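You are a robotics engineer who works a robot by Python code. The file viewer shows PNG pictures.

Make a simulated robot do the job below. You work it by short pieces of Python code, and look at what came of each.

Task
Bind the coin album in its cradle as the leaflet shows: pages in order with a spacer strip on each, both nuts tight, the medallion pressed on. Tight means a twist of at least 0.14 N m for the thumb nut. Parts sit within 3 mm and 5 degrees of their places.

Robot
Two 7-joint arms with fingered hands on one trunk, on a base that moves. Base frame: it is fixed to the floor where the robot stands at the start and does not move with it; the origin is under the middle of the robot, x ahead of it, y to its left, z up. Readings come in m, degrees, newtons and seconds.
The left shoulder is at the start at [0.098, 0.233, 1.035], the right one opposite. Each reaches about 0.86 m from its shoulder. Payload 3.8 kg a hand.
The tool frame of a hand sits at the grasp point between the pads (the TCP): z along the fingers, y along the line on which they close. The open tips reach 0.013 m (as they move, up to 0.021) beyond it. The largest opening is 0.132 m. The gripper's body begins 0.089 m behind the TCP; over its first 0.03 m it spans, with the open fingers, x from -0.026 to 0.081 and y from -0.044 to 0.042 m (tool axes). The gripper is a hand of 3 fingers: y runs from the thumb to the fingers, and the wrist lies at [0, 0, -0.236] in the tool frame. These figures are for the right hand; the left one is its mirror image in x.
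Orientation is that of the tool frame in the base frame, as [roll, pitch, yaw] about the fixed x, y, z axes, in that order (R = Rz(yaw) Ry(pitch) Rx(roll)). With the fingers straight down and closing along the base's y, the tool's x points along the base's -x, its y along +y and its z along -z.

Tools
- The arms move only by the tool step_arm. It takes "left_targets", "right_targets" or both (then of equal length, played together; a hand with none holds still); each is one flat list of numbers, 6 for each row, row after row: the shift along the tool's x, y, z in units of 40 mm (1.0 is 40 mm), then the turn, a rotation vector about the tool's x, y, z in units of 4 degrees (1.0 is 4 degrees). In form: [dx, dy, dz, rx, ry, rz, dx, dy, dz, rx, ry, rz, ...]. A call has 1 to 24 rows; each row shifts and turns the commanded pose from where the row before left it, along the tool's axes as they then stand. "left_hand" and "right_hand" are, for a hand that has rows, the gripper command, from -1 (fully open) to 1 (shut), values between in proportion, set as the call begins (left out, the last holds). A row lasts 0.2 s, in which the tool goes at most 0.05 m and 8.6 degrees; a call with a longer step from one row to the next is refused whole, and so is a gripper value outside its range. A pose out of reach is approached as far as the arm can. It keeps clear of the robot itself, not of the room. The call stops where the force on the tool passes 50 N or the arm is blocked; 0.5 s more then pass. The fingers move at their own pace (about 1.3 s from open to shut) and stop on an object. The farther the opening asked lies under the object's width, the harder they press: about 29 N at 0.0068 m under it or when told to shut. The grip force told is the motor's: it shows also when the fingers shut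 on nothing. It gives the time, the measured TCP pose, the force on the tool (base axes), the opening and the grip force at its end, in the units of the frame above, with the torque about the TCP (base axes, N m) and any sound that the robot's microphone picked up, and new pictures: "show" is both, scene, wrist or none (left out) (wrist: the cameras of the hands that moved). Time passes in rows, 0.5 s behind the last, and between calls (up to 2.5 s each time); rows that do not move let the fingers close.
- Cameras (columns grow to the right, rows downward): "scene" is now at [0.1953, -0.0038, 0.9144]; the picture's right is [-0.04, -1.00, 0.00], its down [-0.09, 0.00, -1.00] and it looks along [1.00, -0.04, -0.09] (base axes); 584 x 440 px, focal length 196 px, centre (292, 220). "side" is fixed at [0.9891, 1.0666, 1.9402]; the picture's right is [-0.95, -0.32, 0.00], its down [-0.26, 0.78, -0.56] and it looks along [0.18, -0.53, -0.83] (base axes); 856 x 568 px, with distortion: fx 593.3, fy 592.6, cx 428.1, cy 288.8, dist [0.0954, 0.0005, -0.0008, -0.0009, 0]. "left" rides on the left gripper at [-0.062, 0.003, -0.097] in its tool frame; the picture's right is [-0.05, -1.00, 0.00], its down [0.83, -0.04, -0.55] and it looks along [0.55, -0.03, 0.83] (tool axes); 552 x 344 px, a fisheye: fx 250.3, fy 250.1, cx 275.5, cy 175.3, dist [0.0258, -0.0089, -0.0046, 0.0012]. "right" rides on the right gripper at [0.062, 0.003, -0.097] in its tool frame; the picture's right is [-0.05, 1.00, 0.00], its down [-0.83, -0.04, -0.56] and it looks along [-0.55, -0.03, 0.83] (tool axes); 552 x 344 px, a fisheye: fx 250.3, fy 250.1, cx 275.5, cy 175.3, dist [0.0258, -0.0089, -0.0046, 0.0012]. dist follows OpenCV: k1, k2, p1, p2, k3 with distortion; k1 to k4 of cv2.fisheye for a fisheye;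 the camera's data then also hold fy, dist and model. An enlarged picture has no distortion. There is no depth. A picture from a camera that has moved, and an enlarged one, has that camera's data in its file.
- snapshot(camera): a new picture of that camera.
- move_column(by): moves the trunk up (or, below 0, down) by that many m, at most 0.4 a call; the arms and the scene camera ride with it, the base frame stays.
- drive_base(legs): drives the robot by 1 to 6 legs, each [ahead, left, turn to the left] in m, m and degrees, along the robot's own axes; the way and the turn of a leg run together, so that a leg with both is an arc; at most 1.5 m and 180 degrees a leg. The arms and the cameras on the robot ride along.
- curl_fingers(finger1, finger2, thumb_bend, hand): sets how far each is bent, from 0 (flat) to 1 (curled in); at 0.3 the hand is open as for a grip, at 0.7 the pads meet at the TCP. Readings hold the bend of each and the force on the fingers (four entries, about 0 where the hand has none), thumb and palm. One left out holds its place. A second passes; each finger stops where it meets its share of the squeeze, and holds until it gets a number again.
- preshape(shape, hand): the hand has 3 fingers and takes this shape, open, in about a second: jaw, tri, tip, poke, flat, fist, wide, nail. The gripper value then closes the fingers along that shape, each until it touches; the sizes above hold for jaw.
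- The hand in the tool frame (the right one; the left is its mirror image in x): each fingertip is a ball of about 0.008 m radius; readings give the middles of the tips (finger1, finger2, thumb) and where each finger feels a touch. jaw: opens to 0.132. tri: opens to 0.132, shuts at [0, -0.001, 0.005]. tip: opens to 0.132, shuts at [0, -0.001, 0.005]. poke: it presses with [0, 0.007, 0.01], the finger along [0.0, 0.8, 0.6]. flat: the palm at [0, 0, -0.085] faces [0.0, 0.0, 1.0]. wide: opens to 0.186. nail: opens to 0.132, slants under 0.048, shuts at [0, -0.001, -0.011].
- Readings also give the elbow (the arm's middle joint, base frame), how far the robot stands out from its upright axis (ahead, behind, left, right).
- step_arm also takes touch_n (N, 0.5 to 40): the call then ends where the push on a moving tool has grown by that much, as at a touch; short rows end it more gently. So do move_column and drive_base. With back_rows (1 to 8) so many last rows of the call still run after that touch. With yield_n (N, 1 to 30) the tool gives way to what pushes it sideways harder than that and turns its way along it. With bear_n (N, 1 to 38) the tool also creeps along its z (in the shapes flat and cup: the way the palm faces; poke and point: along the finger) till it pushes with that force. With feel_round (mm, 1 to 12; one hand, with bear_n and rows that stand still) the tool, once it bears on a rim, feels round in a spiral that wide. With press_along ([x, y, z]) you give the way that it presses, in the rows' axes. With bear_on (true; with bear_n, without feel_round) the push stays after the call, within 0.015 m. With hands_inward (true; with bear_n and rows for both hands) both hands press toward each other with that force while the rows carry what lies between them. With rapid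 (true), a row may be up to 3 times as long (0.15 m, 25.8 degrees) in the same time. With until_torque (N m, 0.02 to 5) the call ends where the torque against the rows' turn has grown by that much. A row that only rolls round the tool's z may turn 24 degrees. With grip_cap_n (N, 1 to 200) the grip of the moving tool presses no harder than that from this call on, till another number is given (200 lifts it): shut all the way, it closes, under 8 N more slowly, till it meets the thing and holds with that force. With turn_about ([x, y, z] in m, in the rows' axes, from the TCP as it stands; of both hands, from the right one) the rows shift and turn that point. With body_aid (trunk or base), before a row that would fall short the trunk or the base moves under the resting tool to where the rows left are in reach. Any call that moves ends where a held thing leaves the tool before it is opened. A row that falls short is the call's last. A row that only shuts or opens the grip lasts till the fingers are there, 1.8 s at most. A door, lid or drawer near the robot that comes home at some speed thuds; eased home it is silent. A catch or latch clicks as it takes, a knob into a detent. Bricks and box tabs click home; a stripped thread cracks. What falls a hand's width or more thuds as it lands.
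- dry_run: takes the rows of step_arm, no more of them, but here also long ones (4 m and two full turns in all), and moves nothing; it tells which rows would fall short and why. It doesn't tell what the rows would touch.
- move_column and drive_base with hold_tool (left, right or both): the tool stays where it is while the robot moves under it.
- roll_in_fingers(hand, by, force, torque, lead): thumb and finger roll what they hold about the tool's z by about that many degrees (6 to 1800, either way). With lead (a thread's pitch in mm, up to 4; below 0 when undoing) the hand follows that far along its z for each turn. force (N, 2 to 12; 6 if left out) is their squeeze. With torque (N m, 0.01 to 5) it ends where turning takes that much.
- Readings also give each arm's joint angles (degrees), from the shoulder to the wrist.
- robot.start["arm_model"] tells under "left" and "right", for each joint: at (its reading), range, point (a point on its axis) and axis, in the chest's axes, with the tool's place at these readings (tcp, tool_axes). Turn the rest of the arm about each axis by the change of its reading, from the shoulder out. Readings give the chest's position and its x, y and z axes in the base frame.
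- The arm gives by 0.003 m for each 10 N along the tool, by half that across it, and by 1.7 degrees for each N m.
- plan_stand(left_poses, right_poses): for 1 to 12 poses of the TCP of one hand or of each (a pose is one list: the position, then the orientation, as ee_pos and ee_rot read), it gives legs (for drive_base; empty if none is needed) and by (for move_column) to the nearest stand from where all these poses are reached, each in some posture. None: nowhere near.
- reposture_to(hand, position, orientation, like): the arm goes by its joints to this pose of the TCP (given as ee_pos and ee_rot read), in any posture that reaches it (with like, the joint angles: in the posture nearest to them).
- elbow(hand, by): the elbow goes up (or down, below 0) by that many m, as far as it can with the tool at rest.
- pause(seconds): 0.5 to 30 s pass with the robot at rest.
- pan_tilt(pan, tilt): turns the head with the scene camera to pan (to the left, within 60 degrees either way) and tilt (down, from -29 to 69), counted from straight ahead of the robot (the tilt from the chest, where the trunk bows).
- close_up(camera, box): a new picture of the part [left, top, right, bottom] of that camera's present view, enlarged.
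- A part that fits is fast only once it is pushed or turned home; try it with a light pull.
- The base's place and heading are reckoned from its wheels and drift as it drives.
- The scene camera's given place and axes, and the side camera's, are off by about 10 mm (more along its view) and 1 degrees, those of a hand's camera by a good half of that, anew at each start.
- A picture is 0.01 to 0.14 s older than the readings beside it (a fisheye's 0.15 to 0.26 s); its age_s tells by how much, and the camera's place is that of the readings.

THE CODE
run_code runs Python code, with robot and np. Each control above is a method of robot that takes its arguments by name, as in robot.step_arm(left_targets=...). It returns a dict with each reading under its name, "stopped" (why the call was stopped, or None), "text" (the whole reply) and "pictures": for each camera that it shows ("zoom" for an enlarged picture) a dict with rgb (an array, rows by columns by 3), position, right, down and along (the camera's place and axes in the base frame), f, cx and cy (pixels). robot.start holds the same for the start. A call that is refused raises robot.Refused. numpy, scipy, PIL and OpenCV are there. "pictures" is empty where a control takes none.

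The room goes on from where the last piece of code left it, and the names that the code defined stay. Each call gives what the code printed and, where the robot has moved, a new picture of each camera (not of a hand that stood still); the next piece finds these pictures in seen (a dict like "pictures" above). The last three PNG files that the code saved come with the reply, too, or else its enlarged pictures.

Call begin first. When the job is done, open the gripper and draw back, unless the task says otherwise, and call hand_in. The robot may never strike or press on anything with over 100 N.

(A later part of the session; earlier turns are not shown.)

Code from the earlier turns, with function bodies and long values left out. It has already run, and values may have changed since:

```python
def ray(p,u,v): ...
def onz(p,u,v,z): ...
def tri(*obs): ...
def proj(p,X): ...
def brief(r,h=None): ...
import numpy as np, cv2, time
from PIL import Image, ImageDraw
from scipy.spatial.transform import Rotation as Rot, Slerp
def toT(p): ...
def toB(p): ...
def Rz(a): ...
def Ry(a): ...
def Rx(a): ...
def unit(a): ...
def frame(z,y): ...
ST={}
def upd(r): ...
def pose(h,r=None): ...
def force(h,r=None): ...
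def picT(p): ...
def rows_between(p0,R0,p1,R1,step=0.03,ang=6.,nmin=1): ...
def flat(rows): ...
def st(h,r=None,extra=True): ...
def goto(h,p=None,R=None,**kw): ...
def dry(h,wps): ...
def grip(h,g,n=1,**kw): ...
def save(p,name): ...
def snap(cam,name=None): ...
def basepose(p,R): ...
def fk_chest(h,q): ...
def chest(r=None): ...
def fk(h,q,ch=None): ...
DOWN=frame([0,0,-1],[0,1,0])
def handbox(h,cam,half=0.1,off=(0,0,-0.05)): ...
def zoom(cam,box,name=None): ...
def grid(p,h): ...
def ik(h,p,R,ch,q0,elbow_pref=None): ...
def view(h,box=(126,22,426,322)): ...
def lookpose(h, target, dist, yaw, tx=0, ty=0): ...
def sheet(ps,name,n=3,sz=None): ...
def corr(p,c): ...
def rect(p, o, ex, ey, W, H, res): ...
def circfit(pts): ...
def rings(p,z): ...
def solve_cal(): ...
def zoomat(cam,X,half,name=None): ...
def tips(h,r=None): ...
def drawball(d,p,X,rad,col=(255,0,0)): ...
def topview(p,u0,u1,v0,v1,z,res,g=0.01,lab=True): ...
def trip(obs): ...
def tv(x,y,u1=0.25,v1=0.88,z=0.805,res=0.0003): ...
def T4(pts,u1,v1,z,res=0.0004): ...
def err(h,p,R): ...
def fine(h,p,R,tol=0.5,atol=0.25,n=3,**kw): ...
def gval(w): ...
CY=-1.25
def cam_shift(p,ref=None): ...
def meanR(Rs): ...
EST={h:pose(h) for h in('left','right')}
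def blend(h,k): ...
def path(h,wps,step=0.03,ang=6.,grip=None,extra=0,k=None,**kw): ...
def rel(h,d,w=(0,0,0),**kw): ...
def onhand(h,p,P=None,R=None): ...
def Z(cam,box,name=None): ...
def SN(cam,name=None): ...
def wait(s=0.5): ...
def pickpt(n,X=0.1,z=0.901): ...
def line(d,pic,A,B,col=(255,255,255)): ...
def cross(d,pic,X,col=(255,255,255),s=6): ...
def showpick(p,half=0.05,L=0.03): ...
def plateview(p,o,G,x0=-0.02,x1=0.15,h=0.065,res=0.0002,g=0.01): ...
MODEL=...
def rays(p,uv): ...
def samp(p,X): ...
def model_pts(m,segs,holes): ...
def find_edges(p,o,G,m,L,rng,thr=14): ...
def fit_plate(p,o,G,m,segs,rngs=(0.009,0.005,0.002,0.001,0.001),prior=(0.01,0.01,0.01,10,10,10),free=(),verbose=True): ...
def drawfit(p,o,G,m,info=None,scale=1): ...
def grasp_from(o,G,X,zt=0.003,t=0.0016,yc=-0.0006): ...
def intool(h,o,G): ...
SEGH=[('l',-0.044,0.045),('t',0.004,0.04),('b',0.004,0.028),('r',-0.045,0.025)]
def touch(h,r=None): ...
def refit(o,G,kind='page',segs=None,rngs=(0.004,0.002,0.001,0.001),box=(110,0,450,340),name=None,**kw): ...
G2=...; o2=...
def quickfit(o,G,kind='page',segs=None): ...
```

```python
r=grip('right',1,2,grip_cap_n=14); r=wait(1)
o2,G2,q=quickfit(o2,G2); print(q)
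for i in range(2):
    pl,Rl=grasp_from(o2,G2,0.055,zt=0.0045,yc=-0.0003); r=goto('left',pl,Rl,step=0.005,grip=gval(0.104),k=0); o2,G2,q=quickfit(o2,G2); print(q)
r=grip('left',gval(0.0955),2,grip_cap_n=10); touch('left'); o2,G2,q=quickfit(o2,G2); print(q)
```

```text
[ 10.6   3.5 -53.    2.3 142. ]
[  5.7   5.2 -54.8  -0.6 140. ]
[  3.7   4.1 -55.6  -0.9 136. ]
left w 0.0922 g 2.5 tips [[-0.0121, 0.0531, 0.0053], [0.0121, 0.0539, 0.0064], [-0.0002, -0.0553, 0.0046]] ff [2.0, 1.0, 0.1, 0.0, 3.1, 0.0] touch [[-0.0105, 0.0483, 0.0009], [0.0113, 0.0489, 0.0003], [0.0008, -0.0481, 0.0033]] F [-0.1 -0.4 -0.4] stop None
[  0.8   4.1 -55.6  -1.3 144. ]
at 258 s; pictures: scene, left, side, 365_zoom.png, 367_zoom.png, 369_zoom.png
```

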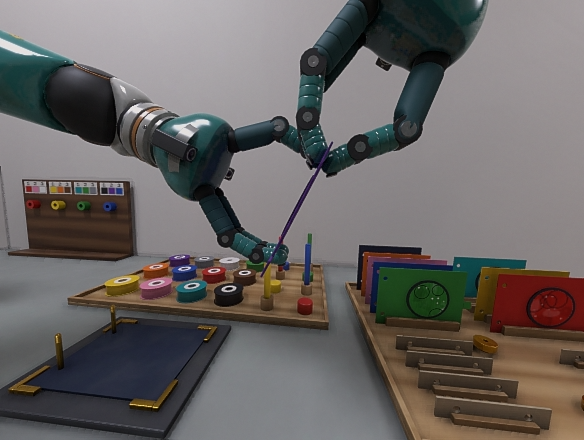

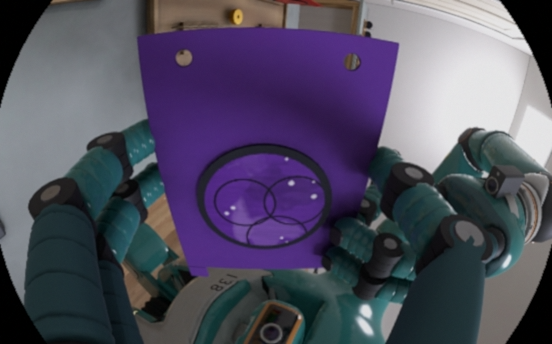

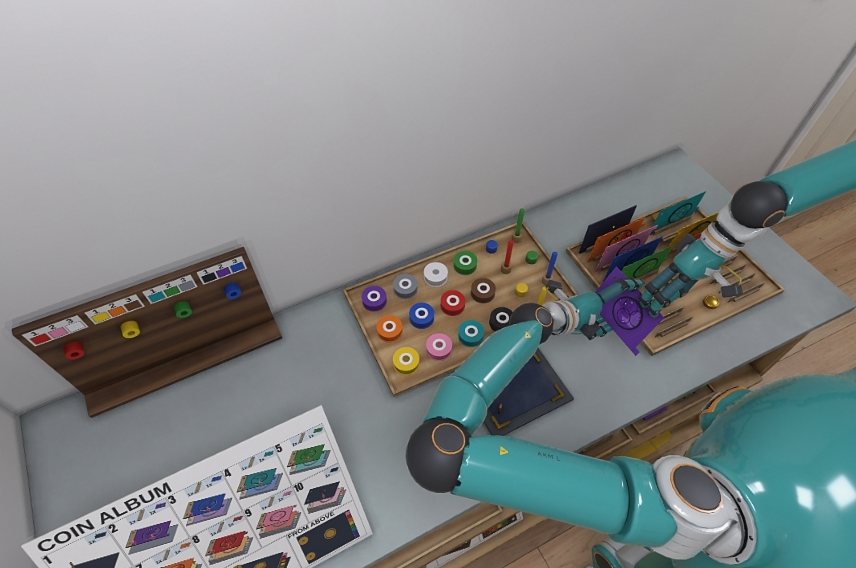

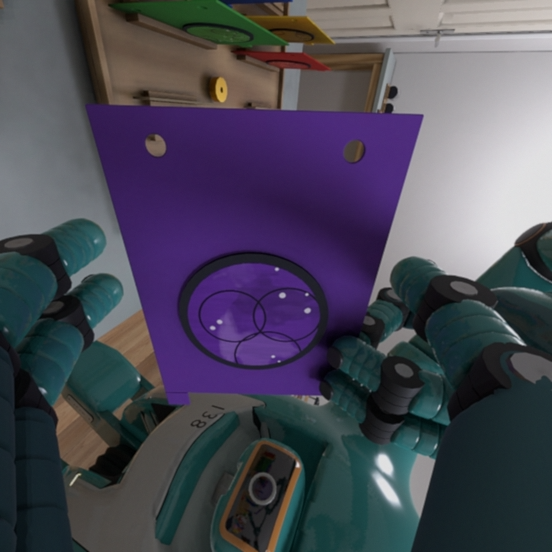

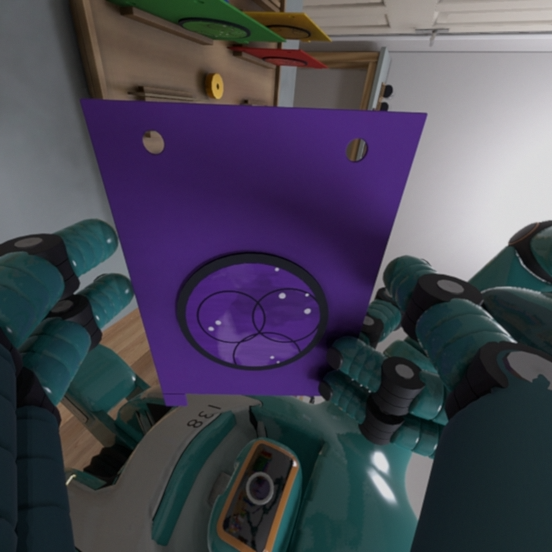

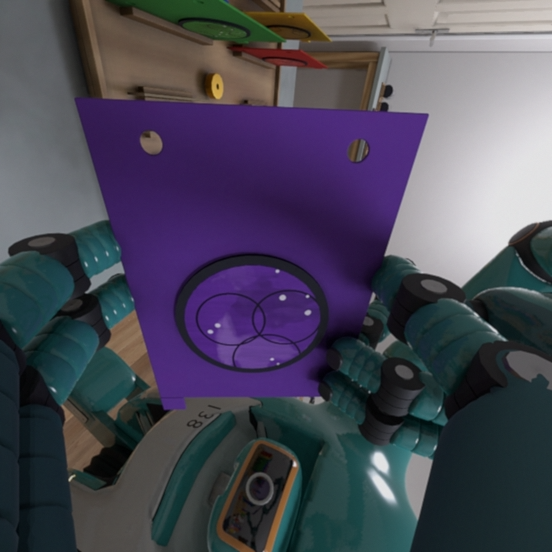

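```python
r=wait(0.5); o2,G2,q=quickfit(o2,G2); print(q); touch('left')
r=grip('left',1,1,grip_cap_n=3); touch('left'); o2,G2,q=quickfit(o2,G2); print(q)
r=grip('right',gval(0.006),1); touch('right'); touch('left'); o2,G2,q=quickfit(o2,G2); print(q)
for i in range(4):
    r=wait(1); o2,G2,q=quickfit(o2,G2); print(r['clock'],q); touch('left')
touch('right')
z=zoomat('scene',[0.13,0.555,0.99],0.075,'b.png')
```

```text
[  0.7   3.9 -55.6  -1.3 141. ]
left w 0.0931 g 1.0 tips [[-0.0118, 0.0543, 0.0053], [0.0119, 0.0555, 0.006], [0.0001, -0.0569, 0.004]] ff [0.9, 0.0, 0.0, 0.1, 0.9, 0.0] touch [[-0.0107, 0.0473, 0.001], None, [0.0002, -0.0479, 0.0031]] F [ 0.4 -0.8 -0.5] stop None
left w 0.092 g 2.9 tips [[-0.013, 0.0527, 0.0051], [0.012, 0.0539, 0.0052], [0.0001, -0.0546, 0.0037]] ff [1.5, 0.8, 0.1, 0.0, 2.3, 0.1] touch [[-0.0112, 0.0478, 0.0], [0.0123, 0.0481, 0.0002], [-0.0008, -0.0481, 0.003]] F [0.8 0.3 1. ] stop None
[  0.8   4.  -55.7  -1.8 138. ]
right w 0.005 g 0.1 tips [[0.0127, 0.0107, 0.0052], [-0.0117, 0.0107, 0.0049], [0.0005, -0.0105, 0.0038]] ff [0.0, 0.0, 0.1, 0.0, 0.0, 0.0] touch None F [ 0.4  0.7 -0.3] stop None
left w 0.0905 g 3.4 tips [[-0.013, 0.0527, 0.0051], [0.012, 0.0539, 0.0052], [0.0001, -0.0546, 0.0037]] ff [1.8, 1.1, 0.1, 0.1, 2.8, 0.0] touch [[-0.0114, 0.0474, -0.001], [0.0119, 0.0494, 0.0002], [-0.001, -0.0477, 0.0025]] F [-0.5 -0.2 -0.9] stop None
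[ -0.4   3.2 -55.7  -1.3 138. ]
261.1 [ -0.4   3.2 -55.7  -1.3 138. ]
left w 0.0905 g 2.5 tips [[-0.013, 0.0527, 0.0051], [0.012, 0.0539, 0.0052], [0.0001, -0.0546, 0.0037]] ff [1.7, 1.0, 0.0, 0.0, 2.8, 0.0] touch [[-0.0113, 0.0485, -0.0011], [0.0117, 0.0493, 0.0004], [0.0007, -0.0485, 0.0019]] F [0.8 0.3 0.4] stop None
262.1 [ -0.5   3.2 -55.7  -1.3 136. ]
left w 0.0905 g 3.2 tips [[-0.013, 0.0527, 0.0051], [0.012, 0.0539, 0.0052], [0.0001, -0.0546, 0.0037]] ff [1.8, 1.0, 0.1, 0.0, 2.7, 0.0] touch [[-0.0114, 0.0476, -0.0009], [0.0121, 0.0488, -0.0001], [-0.0001, -0.0482, 0.0026]] F [ 0.5 -0.4  0.1] stop None
263.1 [ -0.4   3.2 -55.7  -1.3 135. ]
left w 0.0905 g 3.6 tips [[-0.013, 0.0527, 0.0051], [0.012, 0.0539, 0.0052], [0.0001, -0.0546, 0.0037]] ff [1.8, 1.1, 0.0, 0.0, 2.8, 0.0] touch [[-0.0101, 0.0483, -0.0009], [0.0125, 0.0495, 0.0001], [-0.0001, -0.0473, 0.002]] F [0.4 0.1 0.5] stop None
264.1 [ -0.4   3.2 -55.7  -1.3 137. ]
left w 0.0905 g 2.5 tips [[-0.013, 0.0527, 0.0051], [0.012, 0.0539, 0.0052], [0.0001, -0.0546, 0.0037]] ff [1.9, 1.0, 0.0, 0.0, 2.7, 0.0] touch [[-0.0109, 0.0483, -0.0007], [0.0123, 0.0495, 0.0004], [0.0002, -0.0479, 0.0012]] F [ 0.1 -0.1  0.7] stop None
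right w 0.0057 g 0.1 tips [[0.0127, 0.0107, 0.0052], [-0.0132, 0.0108, 0.0052], [-0.0005, -0.0114, 0.0045]] ff [0.1, 0.0, 0.1, 0.1, 0.1, 0.1] touch None F [-1.  -0.   0.4] stop None
at 264 s; pictures: scene, right, side, b.png
```

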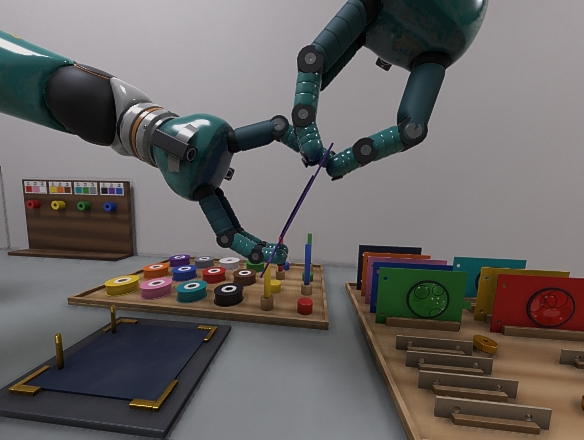

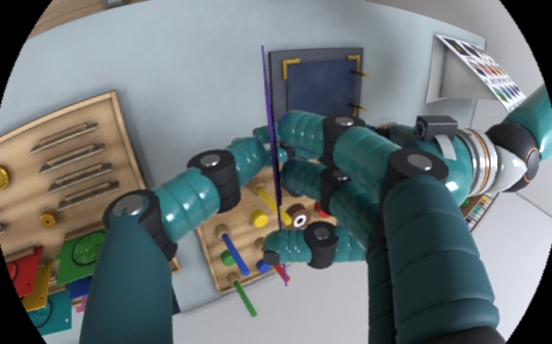

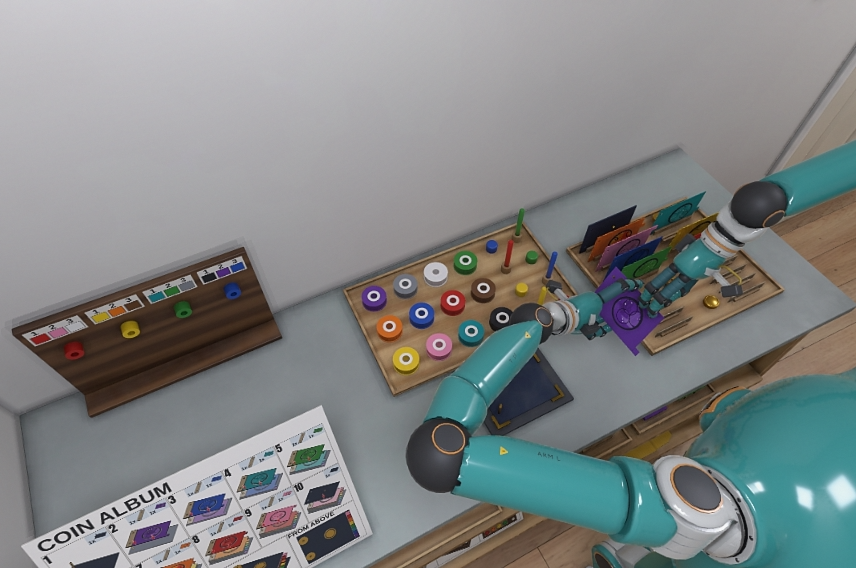

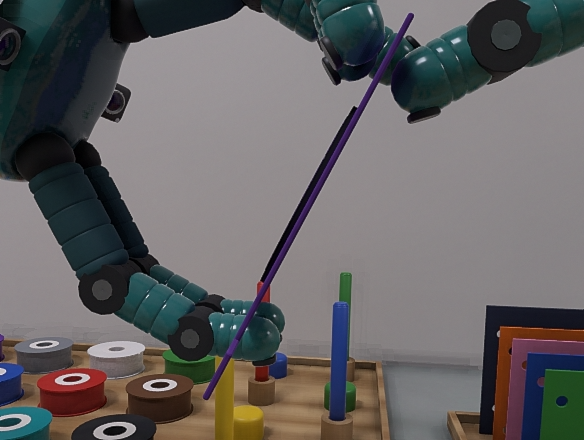

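```python
r=grip('left',1,1,grip_cap_n=4.5); touch('left'); o2,G2,q=quickfit(o2,G2); print(q)
for i in range(2):
    r=wait(1.5); o2,G2,q=quickfit(o2,G2); print(r['clock'],q); touch('left')
if q[0]>-4:
    r=grip('right',gval(0.016),1); r=rel('right',-0.03*EST['right'][1][:,2],step=0.008); r=rel('right',[0,-0.08,0.0]); st('right')
    o2,G2=refit(o2,G2,name='a.png',segs=[('l',-0.044,0.045),('t',0.004,0.04),('b',0.004,0.028),('t',0.08,0.125),('b',0.10,0.125),('r',-0.03,0.045)]); touch('left')
```

```text
left w 0.0905 g 4.1 tips [[-0.013, 0.0527, 0.0051], [0.0118, 0.0528, 0.0054], [0.0001, -0.0546, 0.0037]] ff [2.4, 1.5, 0.1, 0.0, 4.1, 0.0] touch [[-0.0106, 0.0482, -0.0012], [0.0119, 0.0483, -0.0012], [0.0005, -0.0477, 0.0032]] F [ 0.1 -0.2  0. ] stop None
[ -0.4   3.1 -55.7  -1.3 140. ]
266.1 [ -2.1   4.2 -55.6  -1.6 134. ]
left w 0.09 g 4.9 tips [[-0.0119, 0.0525, 0.0054], [0.0118, 0.0528, 0.0054], [0.0005, -0.0541, 0.004]] ff [2.2, 1.8, 0.0, 0.0, 4.1, 0.0] touch [[-0.0114, 0.0485, -0.0024], [0.0117, 0.0486, -0.0008], [-0.0007, -0.0476, 0.0033]] F [0.4 0.4 0.6] stop None
267.6 [ -2.3   4.3 -55.6  -1.6 134. ]
left w 0.09 g 3.9 tips [[-0.0119, 0.0525, 0.0054], [0.0118, 0.0528, 0.0054], [0.0005, -0.0541, 0.004]] ff [2.1, 1.7, 0.0, 0.0, 4.2, 0.1] touch [[-0.0111, 0.048, -0.0028], [0.0117, 0.0492, -0.0017], [-0.0003, -0.0462, 0.0032]] F [ 0.5 -0.8  0.9] stop None
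right: p=[0.1002 0.4332 1.0654] z=[ 0.003  0.498 -0.867] y=[-0.002  0.867  0.498] F=[-0.4 -0.4  0.5] w=0.0159 g=0.0 q=[133.7, 86.8, -83.5, 128.3, 129.6, -62.9, -22.7] stop=None
  > right joints allow a turn about the tool's z of: [210.0, -160.0]
fit: inliers [44, 24, 41, 25, 22, 18] of 197 rms 0.113 d [ 0.  -0.1  0.3] [-0.   0.3 -0. ] {}
  in tool: o [-55.5  -1.6  -3. ] finger edge [-0.7 47.1 -2.3] thumb edge [  0.4 -48.4   4.2] rot [-3.9 -3.3  0.8]
left w 0.09 g 4.0 tips [[-0.0119, 0.0525, 0.0054], [0.0118, 0.0528, 0.0054], [0.0005, -0.0541, 0.004]] ff [2.3, 1.8, 0.1, 0.1, 4.2, 0.0] touch [[-0.0111, 0.0482, -0.003], [0.0125, 0.0489, -0.0008], [-0.0002, -0.047, 0.0034]] F [-0.1  0.4 -0.5] stop None
at 271 s; pictures: scene, right, side, a.png
```

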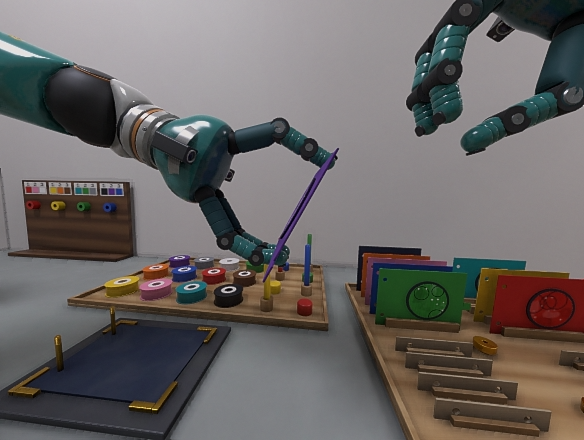

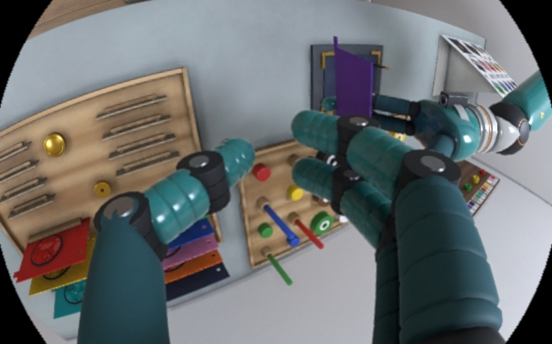

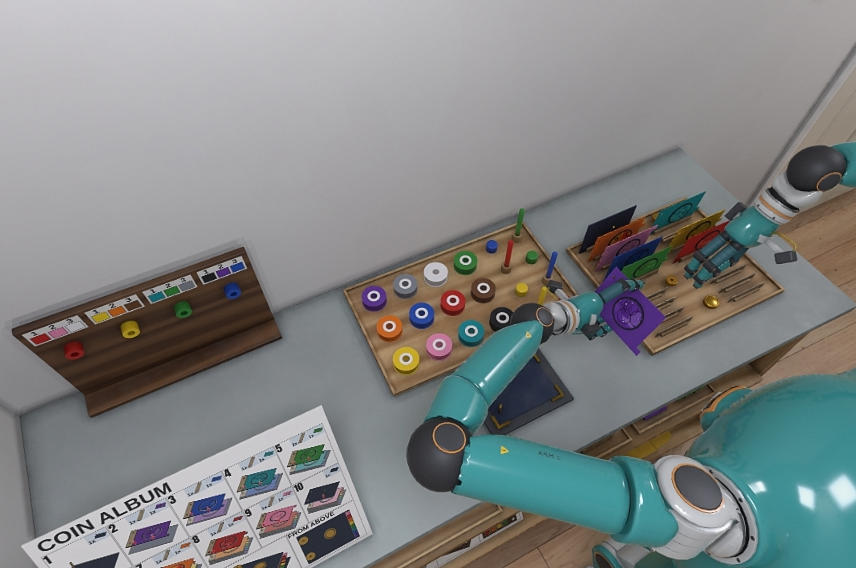

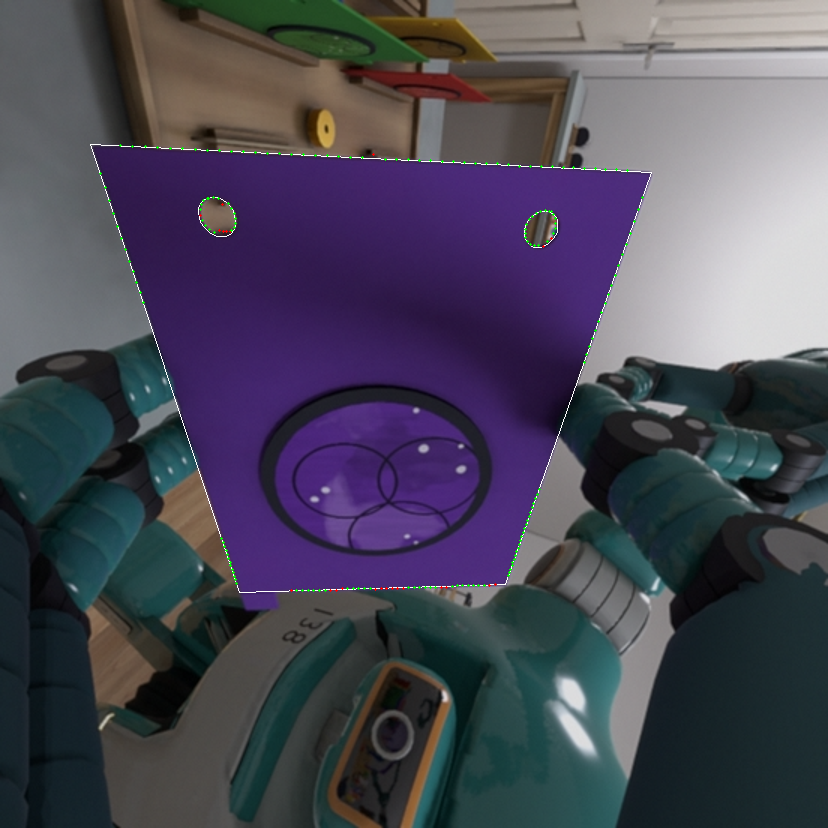

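```python
POST=np.array([[0.1851,0.8106,0.8512],[0.1250,0.8119,0.8512]])
GT=Rz(CY)@np.array([[0,1,0],[-1,0,0],[0,0,1.]])
def hand_for(a,B,hole_mid,G=None,kind='page'):
    G=GT if G is None else G
    o=np.array(hole_mid)-G[:,0]*MODEL[kind]['hx']; R=G@B.T; return o-R@a,R
def fromtool(a,B):
    P,R=EST['left']; return P+R@a,R@B
SEGA=[('l',-0.044,0.045),('t',0.004,0.04),('b',0.004,0.028),('t',0.08,0.125),('b',0.10,0.125),('r',-0.03,0.045)]
a,B=intool('left',o2,G2)
pm=POST.mean(0)
ph,Rh=hand_for(a,B,pm+GT[:,0]*0.025+[0,0,0.03])
r=path('left',[([0.15,0.66,0.99],Rz(45)@DOWN@Rx(-30)),(ph+[0,0,0.04],Rh)],step=0.015,ang=4); st('left'); touch('left')
o2,G2=refit(*fromtool(a,B),segs=SEGA,name='a.png'); a,B=intool('left',o2,G2)
r=upd(robot.pan_tilt(pan=30,tilt=20))
```

```text
left: p=[0.1531 0.7417 0.9224] z=[ 0.064 -0.058 -0.996] y=[-0.998  0.002 -0.064] F=[-0.8  0.1  1. ] w=0.0899 g=4.9 q=[146.3, 81.3, -122.1, 127.4, -74.3, 61.7, 63.9] stop=None
  > left joints allow a turn about the tool's z of: [240.0, -110.0]
left w 0.0899 g 4.9 tips [[-0.012, 0.0504, 0.0065], [0.0118, 0.0528, 0.0054], [0.0011, -0.0544, 0.0045]] ff [1.8, 1.8, 0.0, 0.0, 4.0, 0.0] touch [[-0.011, 0.0487, -0.0044], [0.0127, 0.0488, -0.0029], [-0.0001, -0.0464, 0.0029]] F [-0.8  0.1  1. ] stop None
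fit: inliers [45, 17, 10, 10, 24, 24] of 197 rms 0.115 d [ 0.2 -0.5  3.1] [-0.2  0.4  0.3] {}
  in tool: o [-55.2  -1.3  -6.1] finger edge [-0.5 47.1 -5.2] thumb edge [  0.2 -48.4   1.7] rot [-4.1 -3.7  0.5]
at 281 s; pictures: scene, left, side, a.png
```

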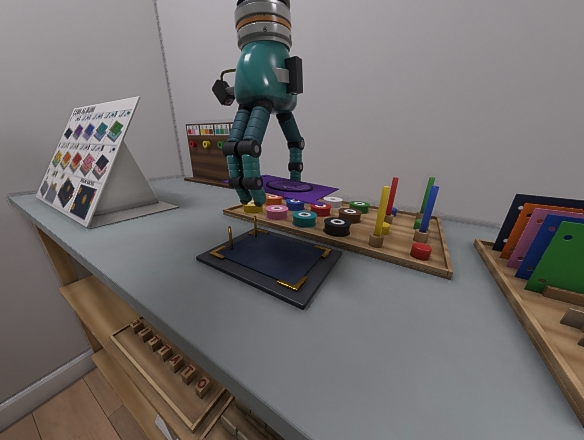

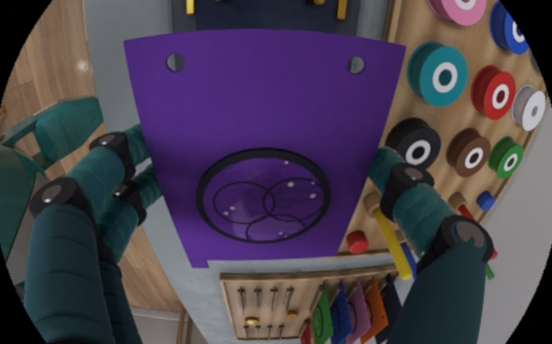

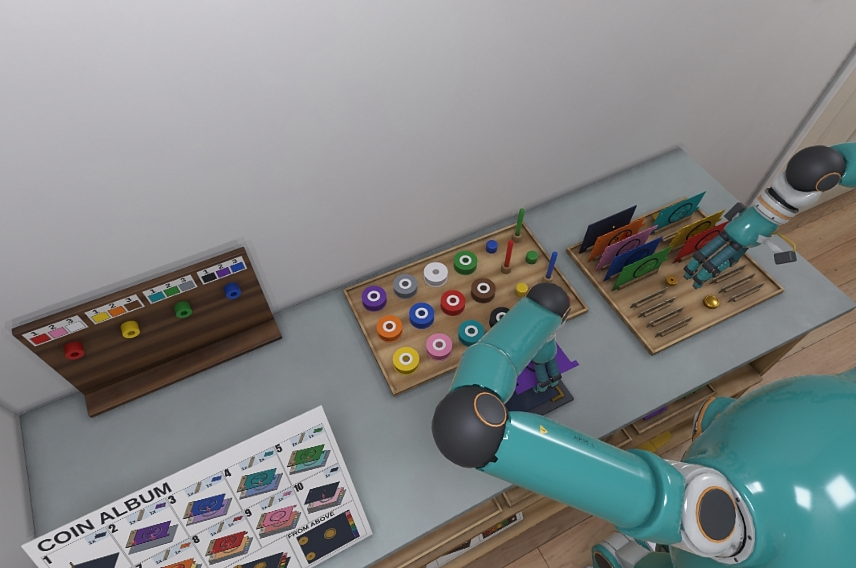

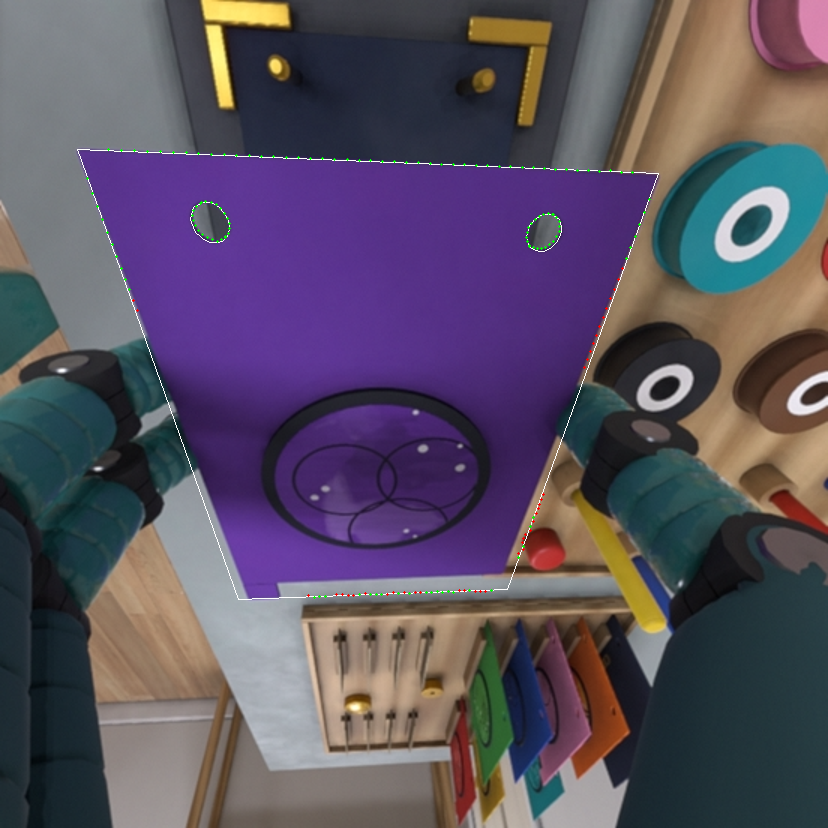

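```python
def multifit(zl,o,G,kind,segs,pivot=0.055,tx=(0,-5,5),ty=(0,-6,6),rngs=(0.008,0.005,0.003,0.002,0.001,0.001),good=0.85,**kw):
    best=None
    for ay in ty:
        for ax in tx:
            G1=G@Ry(ay)@Rx(ax); o1=o+G[:,0]*pivot-G1[:,0]*pivot
            try: res=fit_plate(zl,o1,G1,MODEL[kind],segs,rngs=rngs,verbose=False,**kw)
            except Exception as e: continue
            n=res[2]['inl'].sum(); N=len(model_pts(MODEL[kind],segs,True))
            if best is None or n>best[0]: best=(n,N,res)
            if n>good*N: return best
    return best
def look(o,G,kind='page',segs=None,name=None,box=(110,0,450,340),quiet=False,**kw):
    zl=Z('left',box); n,N,(o,G,info)=multifit(zl,o,G,kind,segs or SEGA,**kw)
    a,B=intool('left',o,G); m=MODEL[kind]; X=-a[0]
    if not quiet: print(f'  fit {n}/{N}',[int((info['inl']&(info['kind']==k)).sum()) for k in range(6)],'o',np.round(a*1000,1),'edge z f/t',np.round([(a+B@[X,-m['H']/2,-m['t']/2])[2]*1000,(a+B@[X,m['H']/2,-m['t']/2])[2]*1000],1),'rot',np.round(np.degrees(Rot.from_matrix(B@np.diag([1.,-1,-1])).as_rotvec()),1))
    if name: drawfit(zl,o,G,m,info,1.5).save(name)
    LAST['pic']=zl; LAST['info']=info; LAST['n']=n/N
    return o,G
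LAST={}
t0=time.time(); o2,G2=look(o2,G2,name='a.png'); print(time.time()-t0)
r=wait(3); o2,G2=look(o2,G2,name='a.png'); touch('left')
```

```text
fit 187/197 [45, 32, 41, 25, 21, 23] o [-55.1  -1.5  -6.6] edge z f/t [-3.3  4.5] rot [-4.6 -6.7  0.7]
2.4388089179992676
  fit 180/197 [45, 25, 41, 25, 21, 23] o [-55.1  -1.5  -6.6] edge z f/t [-3.2  4.5] rot [-4.6 -6.7  0.7]
left w 0.0899 g 4.5 tips [[-0.012, 0.0504, 0.0065], [0.0118, 0.0528, 0.0054], [0.0011, -0.0544, 0.0045]] ff [1.9, 1.7, 0.1, 0.0, 3.9, 0.1] touch [[-0.0106, 0.0483, -0.0043], [0.0121, 0.0485, -0.0019], [0.0, -0.0471, 0.002]] F [ 0.6  0.4 -0.3] stop None
at 284 s; pictures: scene, side, a.png
```

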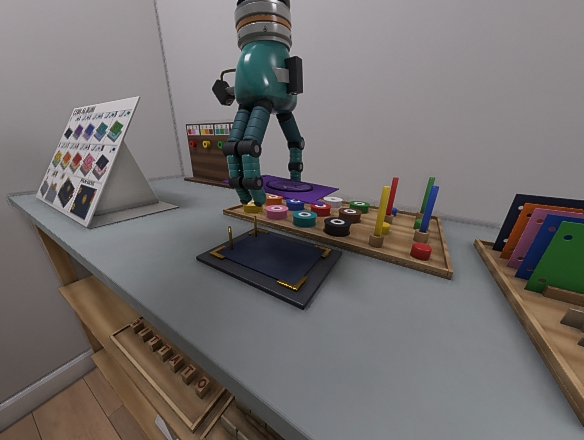

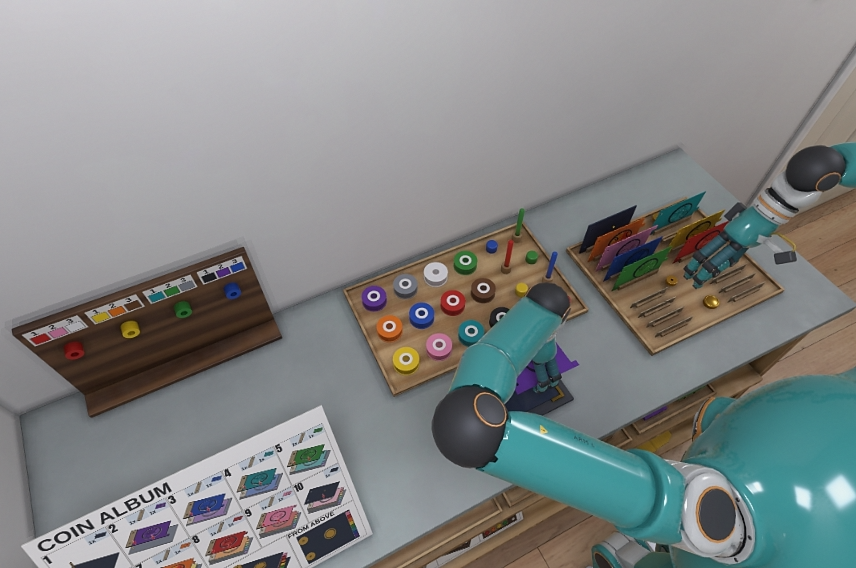

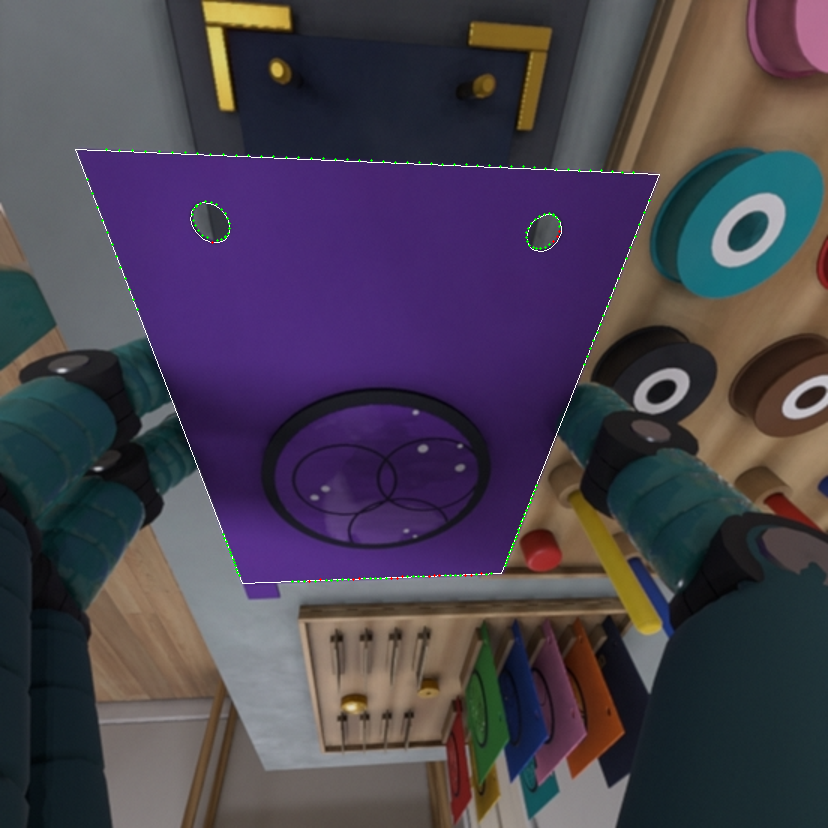

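```python
a,B=intool('left',o2,G2)
ph,Rh=hand_for(a,B,pm+GT[:,0]*0.018+[0,0,0.010])
r=goto('left',ph,Rh,step=0.008,ang=2); r=wait(0.5); st('left')
o2,G2=look(*fromtool(a,B),name='a.png'); a,B=intool('left',o2,G2)
def holes(o,G,kind='page'): return np.array([o+G@[MODEL[kind]['hx'],s,0] for s in(0.03,-0.03)])
print(holes(o2,G2),G2[:,2])
def postviews(name='b.png',half=0.008,Hs=None):
    ims=[];ps=[]
    for j in(1,0):
        p=zoomat('left',POST[j],max(half,0.012)); ps.append(p)
        im=topview(p,POST[j,0]-half,POST[j,0]+half,POST[j,1]-half,POST[j,1]+half,POST[j,2],half*2/480,g=0); d=ImageDraw.Draw(im); k=240/half
        d.line([240,225,240,255],fill=(255,0,0)); d.line([225,240,255,240],fill=(255,0,0))
        d.ellipse([240-0.0025*k,240-0.0025*k,240+0.0025*k,240+0.0025*k],outline=(255,0,0)); d.text((5,5),['far','near'][j]+' 30px=1mm; up=+u left=+v',fill=(255,255,0))
        ims.append(im)
    sheet(ims,name,2); return ps[::-1]
pp=postviews()
```

```text
left: p=[0.1525 0.7476 0.8607] z=[ 0.084 -0.116 -0.99 ] y=[-0.996  0.006 -0.085] F=[-0.8 -0.5  0.4] w=0.0897 g=4.1 q=[137.2, 81.9, -124.3, 128.8, -84.4, 51.8, 65.6] stop=None
  fit 172/197 [45, 24, 41, 25, 20, 17] o [-54.8  -1.5  -8.2] edge z f/t [-3.3  4.3] rot [-4.5 -8.3  0.7]
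[[0.1843 0.7927 0.8625]
 [0.1243 0.7939 0.8623]] [-0.0039 -0.029   0.9996]
at 286 s; pictures: scene, left, side, a.png, b.png
```

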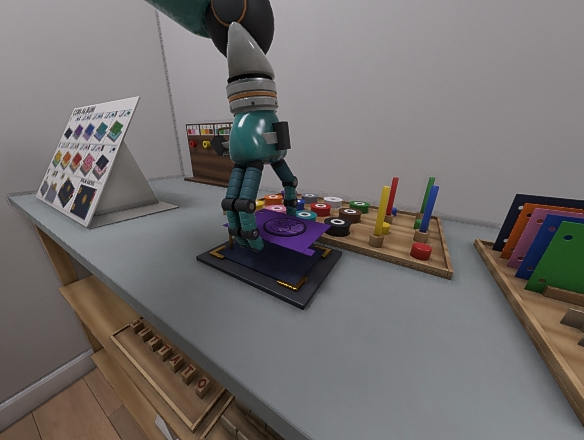

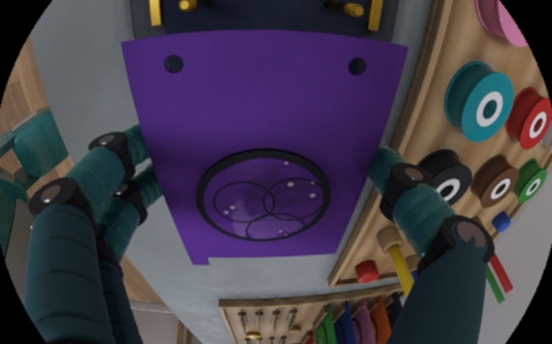

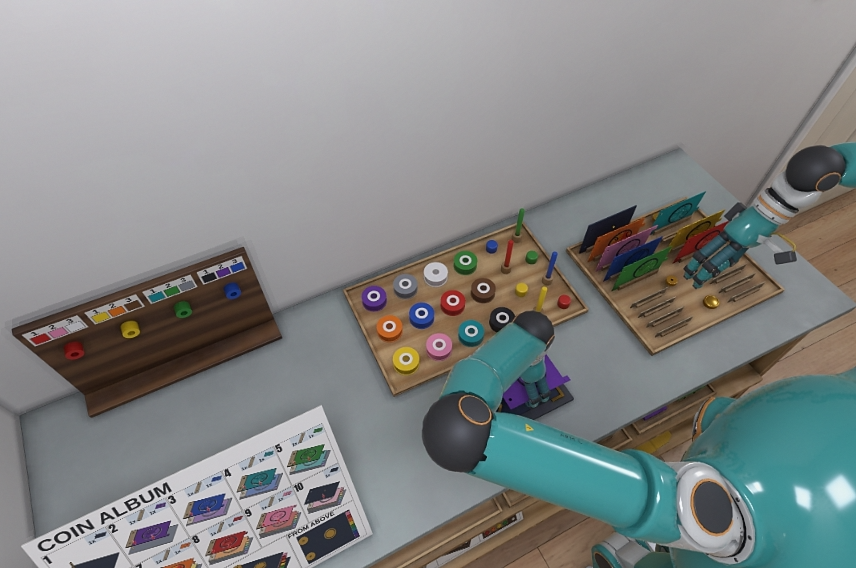

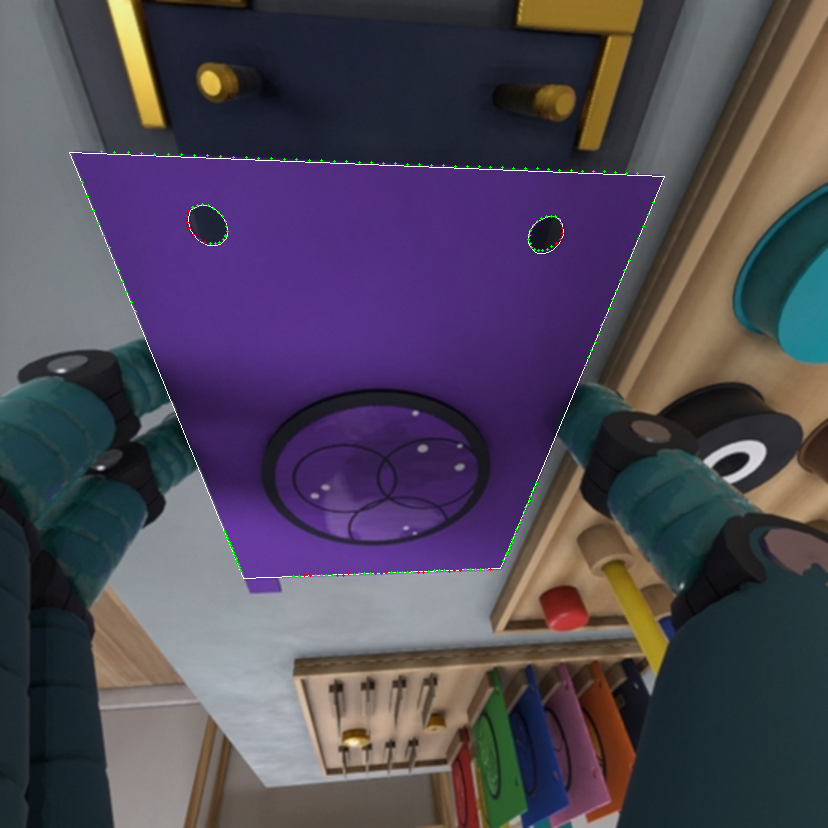

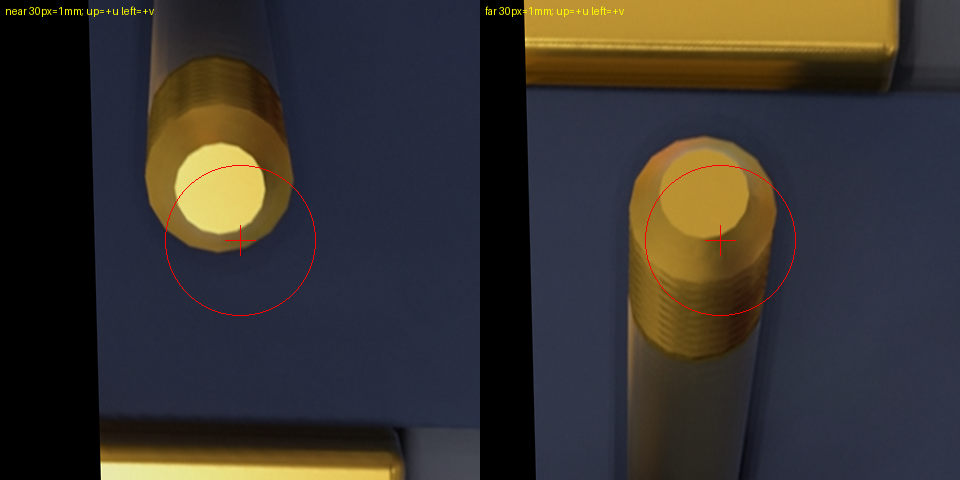

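```python
def find_post(p,c,search=0.003,res=0.00005,mask=None):
    half=search+0.0035; n=int(2*half/res)+1
    im=rect(p,[c[0]+half,c[1]+half,c[2]],[0,-1,0],[-1,0,0],n,n,res).astype(np.float32); im=cv2.GaussianBlur(im,(0,0),1.5)
    gx=cv2.Sobel(im,cv2.CV_32F,1,0)/8; gy=cv2.Sobel(im,cv2.CV_32F,0,1)/8
    d=c-p['position']; nad=np.array([d[1],d[0]])/abs(d[2])  # image shift per unit depth below the tip
    m=int(search/res); c0=n//2; sc=np.zeros((2*m+1,2*m+1))
    for rad,dep,halfonly in((0.0015,0,False),(0.00245,0.001,True)):
        for th in np.linspace(0,2*np.pi,48,endpoint=False):
            e=np.array([np.cos(th),np.sin(th)])
            if halfonly and e@unit(nad)>0.2: continue
            g=np.minimum(np.linalg.norm(gx*e[0]+gy*e[1],axis=2),8)**0.7
            dx,dy=np.round((e*rad+nad*dep)/res).astype(int)
            sc+=g[c0+dy-m:c0+dy+m+1,c0+dx-m:c0+dx+m+1]
    j,i=np.unravel_index(np.argmax(sc),sc.shape)
    return c+np.array([-(j-m)*res,-(i-m)*res,0]),sc.max()
def posts(guess,name='b.png',search=0.003,Hs=None,half=0.007):
    out=[];ims=[]
    for j in(0,1):
        p=zoomat('left',guess[j],0.012); c,s=find_post(p,guess[j],search); out.append(c)
        im=topview(p,c[0]-half,c[0]+half,c[1]-half,c[1]+half,c[2],half*2/350,g=0); d=ImageDraw.Draw(im); k=175/half
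        d.ellipse([175-0.0015*k,175-0.0015*k,175+0.0015*k,175+0.0015*k],outline=(255,0,0)); d.text((5,5),['far','near'][j]+f' {s:.0f} 25px=1mm up=+u left=+v',fill=(255,255,0))
        if Hs is not None:
            x,y=175-(Hs[j,1]-c[1])*k,175-(Hs[j,0]-c[0])*k; d.line([x-8,y,x+8,y],fill=(0,255,0)); d.line([x,y-8,x,y+8],fill=(0,255,0))
        ims.append(im)
    LAST['postims']=ims
    if name: sheet(ims,name,2)
    out=np.array(out); print('  posts',np.round((out-POST)[:,:2].ravel()*1000,2),'spacing %.2f'%(np.linalg.norm(out[0]-out[1])*1000))
    return out
def aim(a,B,PP,dz,dx=0,kind='page',tilt=0):
    y=unit((PP[0]-PP[1])*[1,1,0]); G=np.stack([np.cross(y,[0,0,1.]),y,[0,0,1.]],1)@Ry(tilt)
    return hand_for(a,B,PP.mean(0)+G[:,0]*dx+[0,0,dz],G,kind)
PP=posts(POST+[0.001,0,0],name='c.png')
ph,Rh=aim(a,B,PP,0.006); r=goto('left',ph+[0,0,0.002],Rh,step=0.006,ang=2,k=0); r=goto('left',ph,Rh,k=0); r=wait(0.5)
o2,G2=look(*fromtool(a,B),name='a.png'); a,B=intool('left',o2,G2); H=holes(o2,G2); print((H-PP)*1000)
PP2=posts(PP,search=0.0015,Hs=H)
```

```text
posts [1.5  0.5  1.85 0.7 ] spacing 59.77
  fit 172/197 [45, 24, 41, 25, 20, 17] o [-54.8  -1.5  -8.2] edge z f/t [-3.3  4.3] rot [-4.6 -8.3  0.7]
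[[ 0.1265 -0.01    5.9924]
 [-0.1045 -0.0018  6.044 ]]
  posts [0.9 0.8 0.8 0.7] spacing 60.21
at 289 s; pictures: scene, left, side, c.png, a.png, b.png
```

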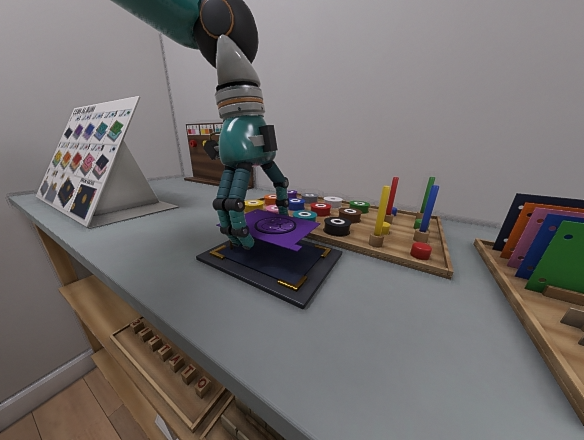

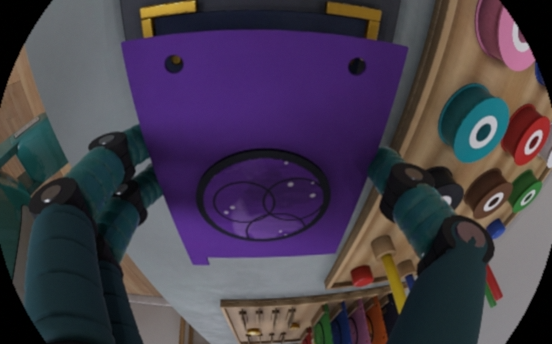

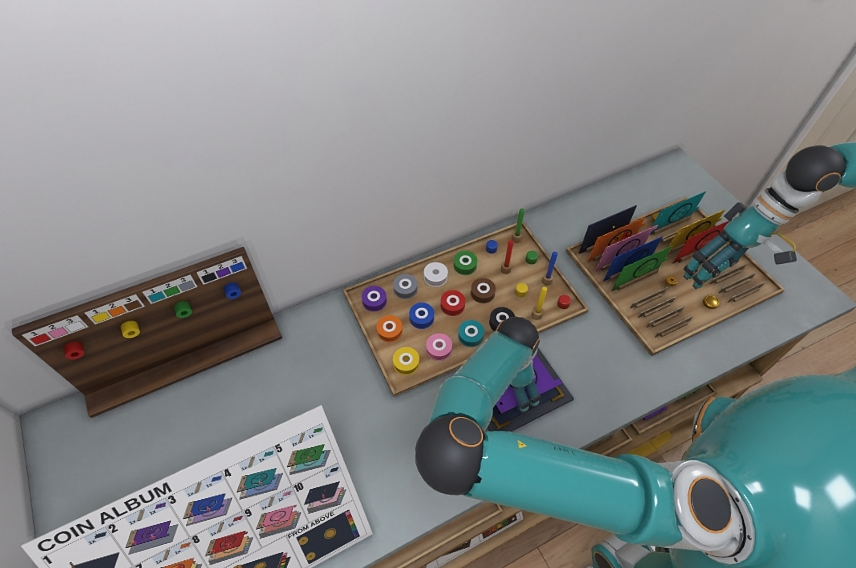

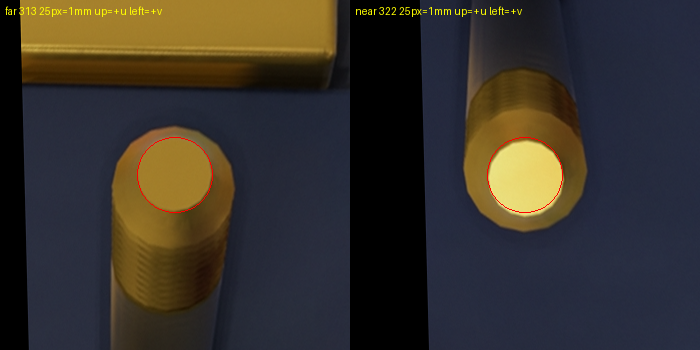

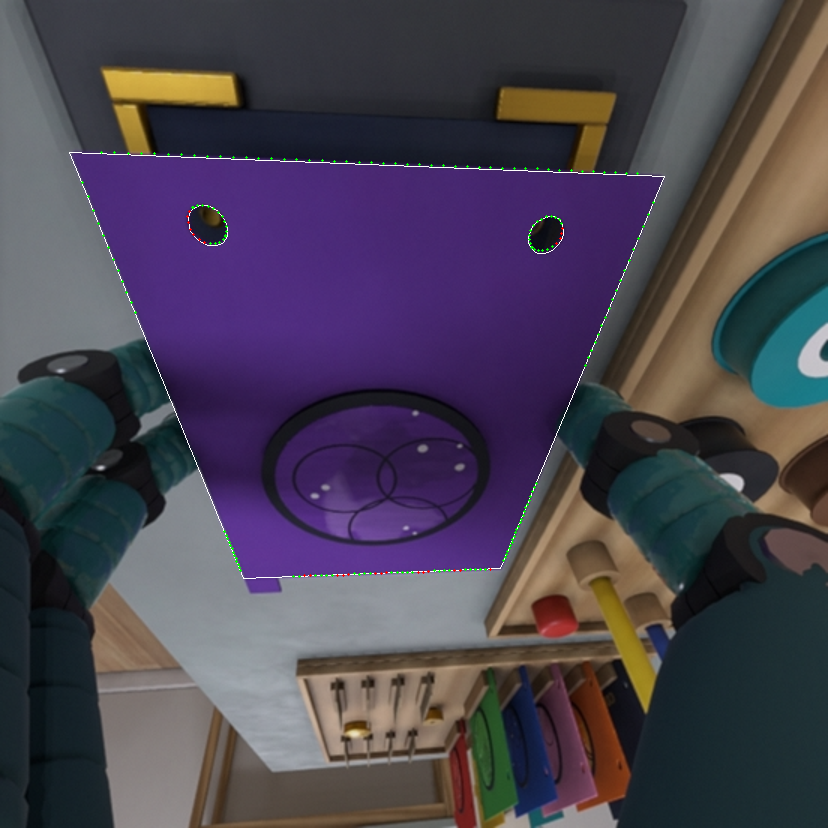

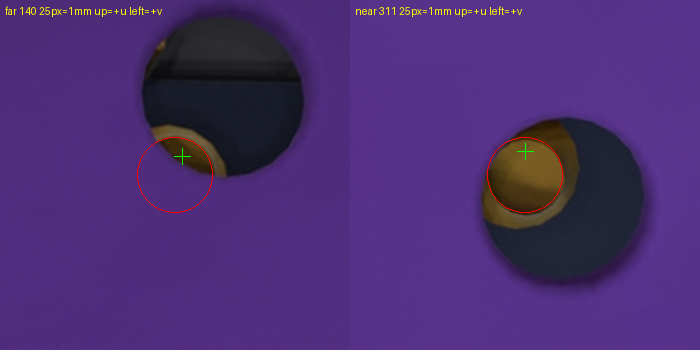

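```python
PP=PP2
ph,Rh=aim(a,B,PP,0.004); r=goto('left',ph,Rh,k=0)
ph,Rh=aim(a,B,PP,-0.006); r=goto('left',ph,Rh,step=0.002,k=0,touch_n=2.5); st('left'); touch('left')
o2,G2=look(*fromtool(a,B),name='a.png'); H=holes(o2,G2); print((H-PP)*1000)
PP2=posts(PP,search=0.002,Hs=H)
```

```text
left: p=[0.1546 0.7666 0.8443] z=[ 0.076 -0.147 -0.986] y=[-0.997  0.004 -0.078] F=[0.2 0.2 0.1] w=0.0897 g=4.4 q=[132.0, 85.7, -122.4, 127.5, -85.3, 50.7, 60.8] stop=None
  > left joints allow a turn about the tool's z of: [230.0, -110.0]
left w 0.0897 g 4.4 tips [[-0.0121, 0.0503, 0.0044], [0.0116, 0.053, 0.0059], [0.0004, -0.0541, 0.0039]] ff [1.8, 1.8, 0.0, 0.0, 4.0, 0.0] touch [[-0.0112, 0.0473, -0.0051], [0.0124, 0.0495, -0.0008], [0.0006, -0.0468, 0.0032]] F [0.2 0.2 0.1] stop None
  fit 158/197 [45, 27, 41, 25, 6, 14] o [-54.8  -1.4  -8.3] edge z f/t [-3.3  4.3] rot [-4.5 -8.4  0.7]
[[-0.1621 -0.0028 -5.9296]
 [ 0.0498 -0.0113 -5.9578]]
  posts [0.85 1.15 0.6  1.2 ] spacing 60.37
at 291 s; pictures: scene, left, side, a.png, b.png
```

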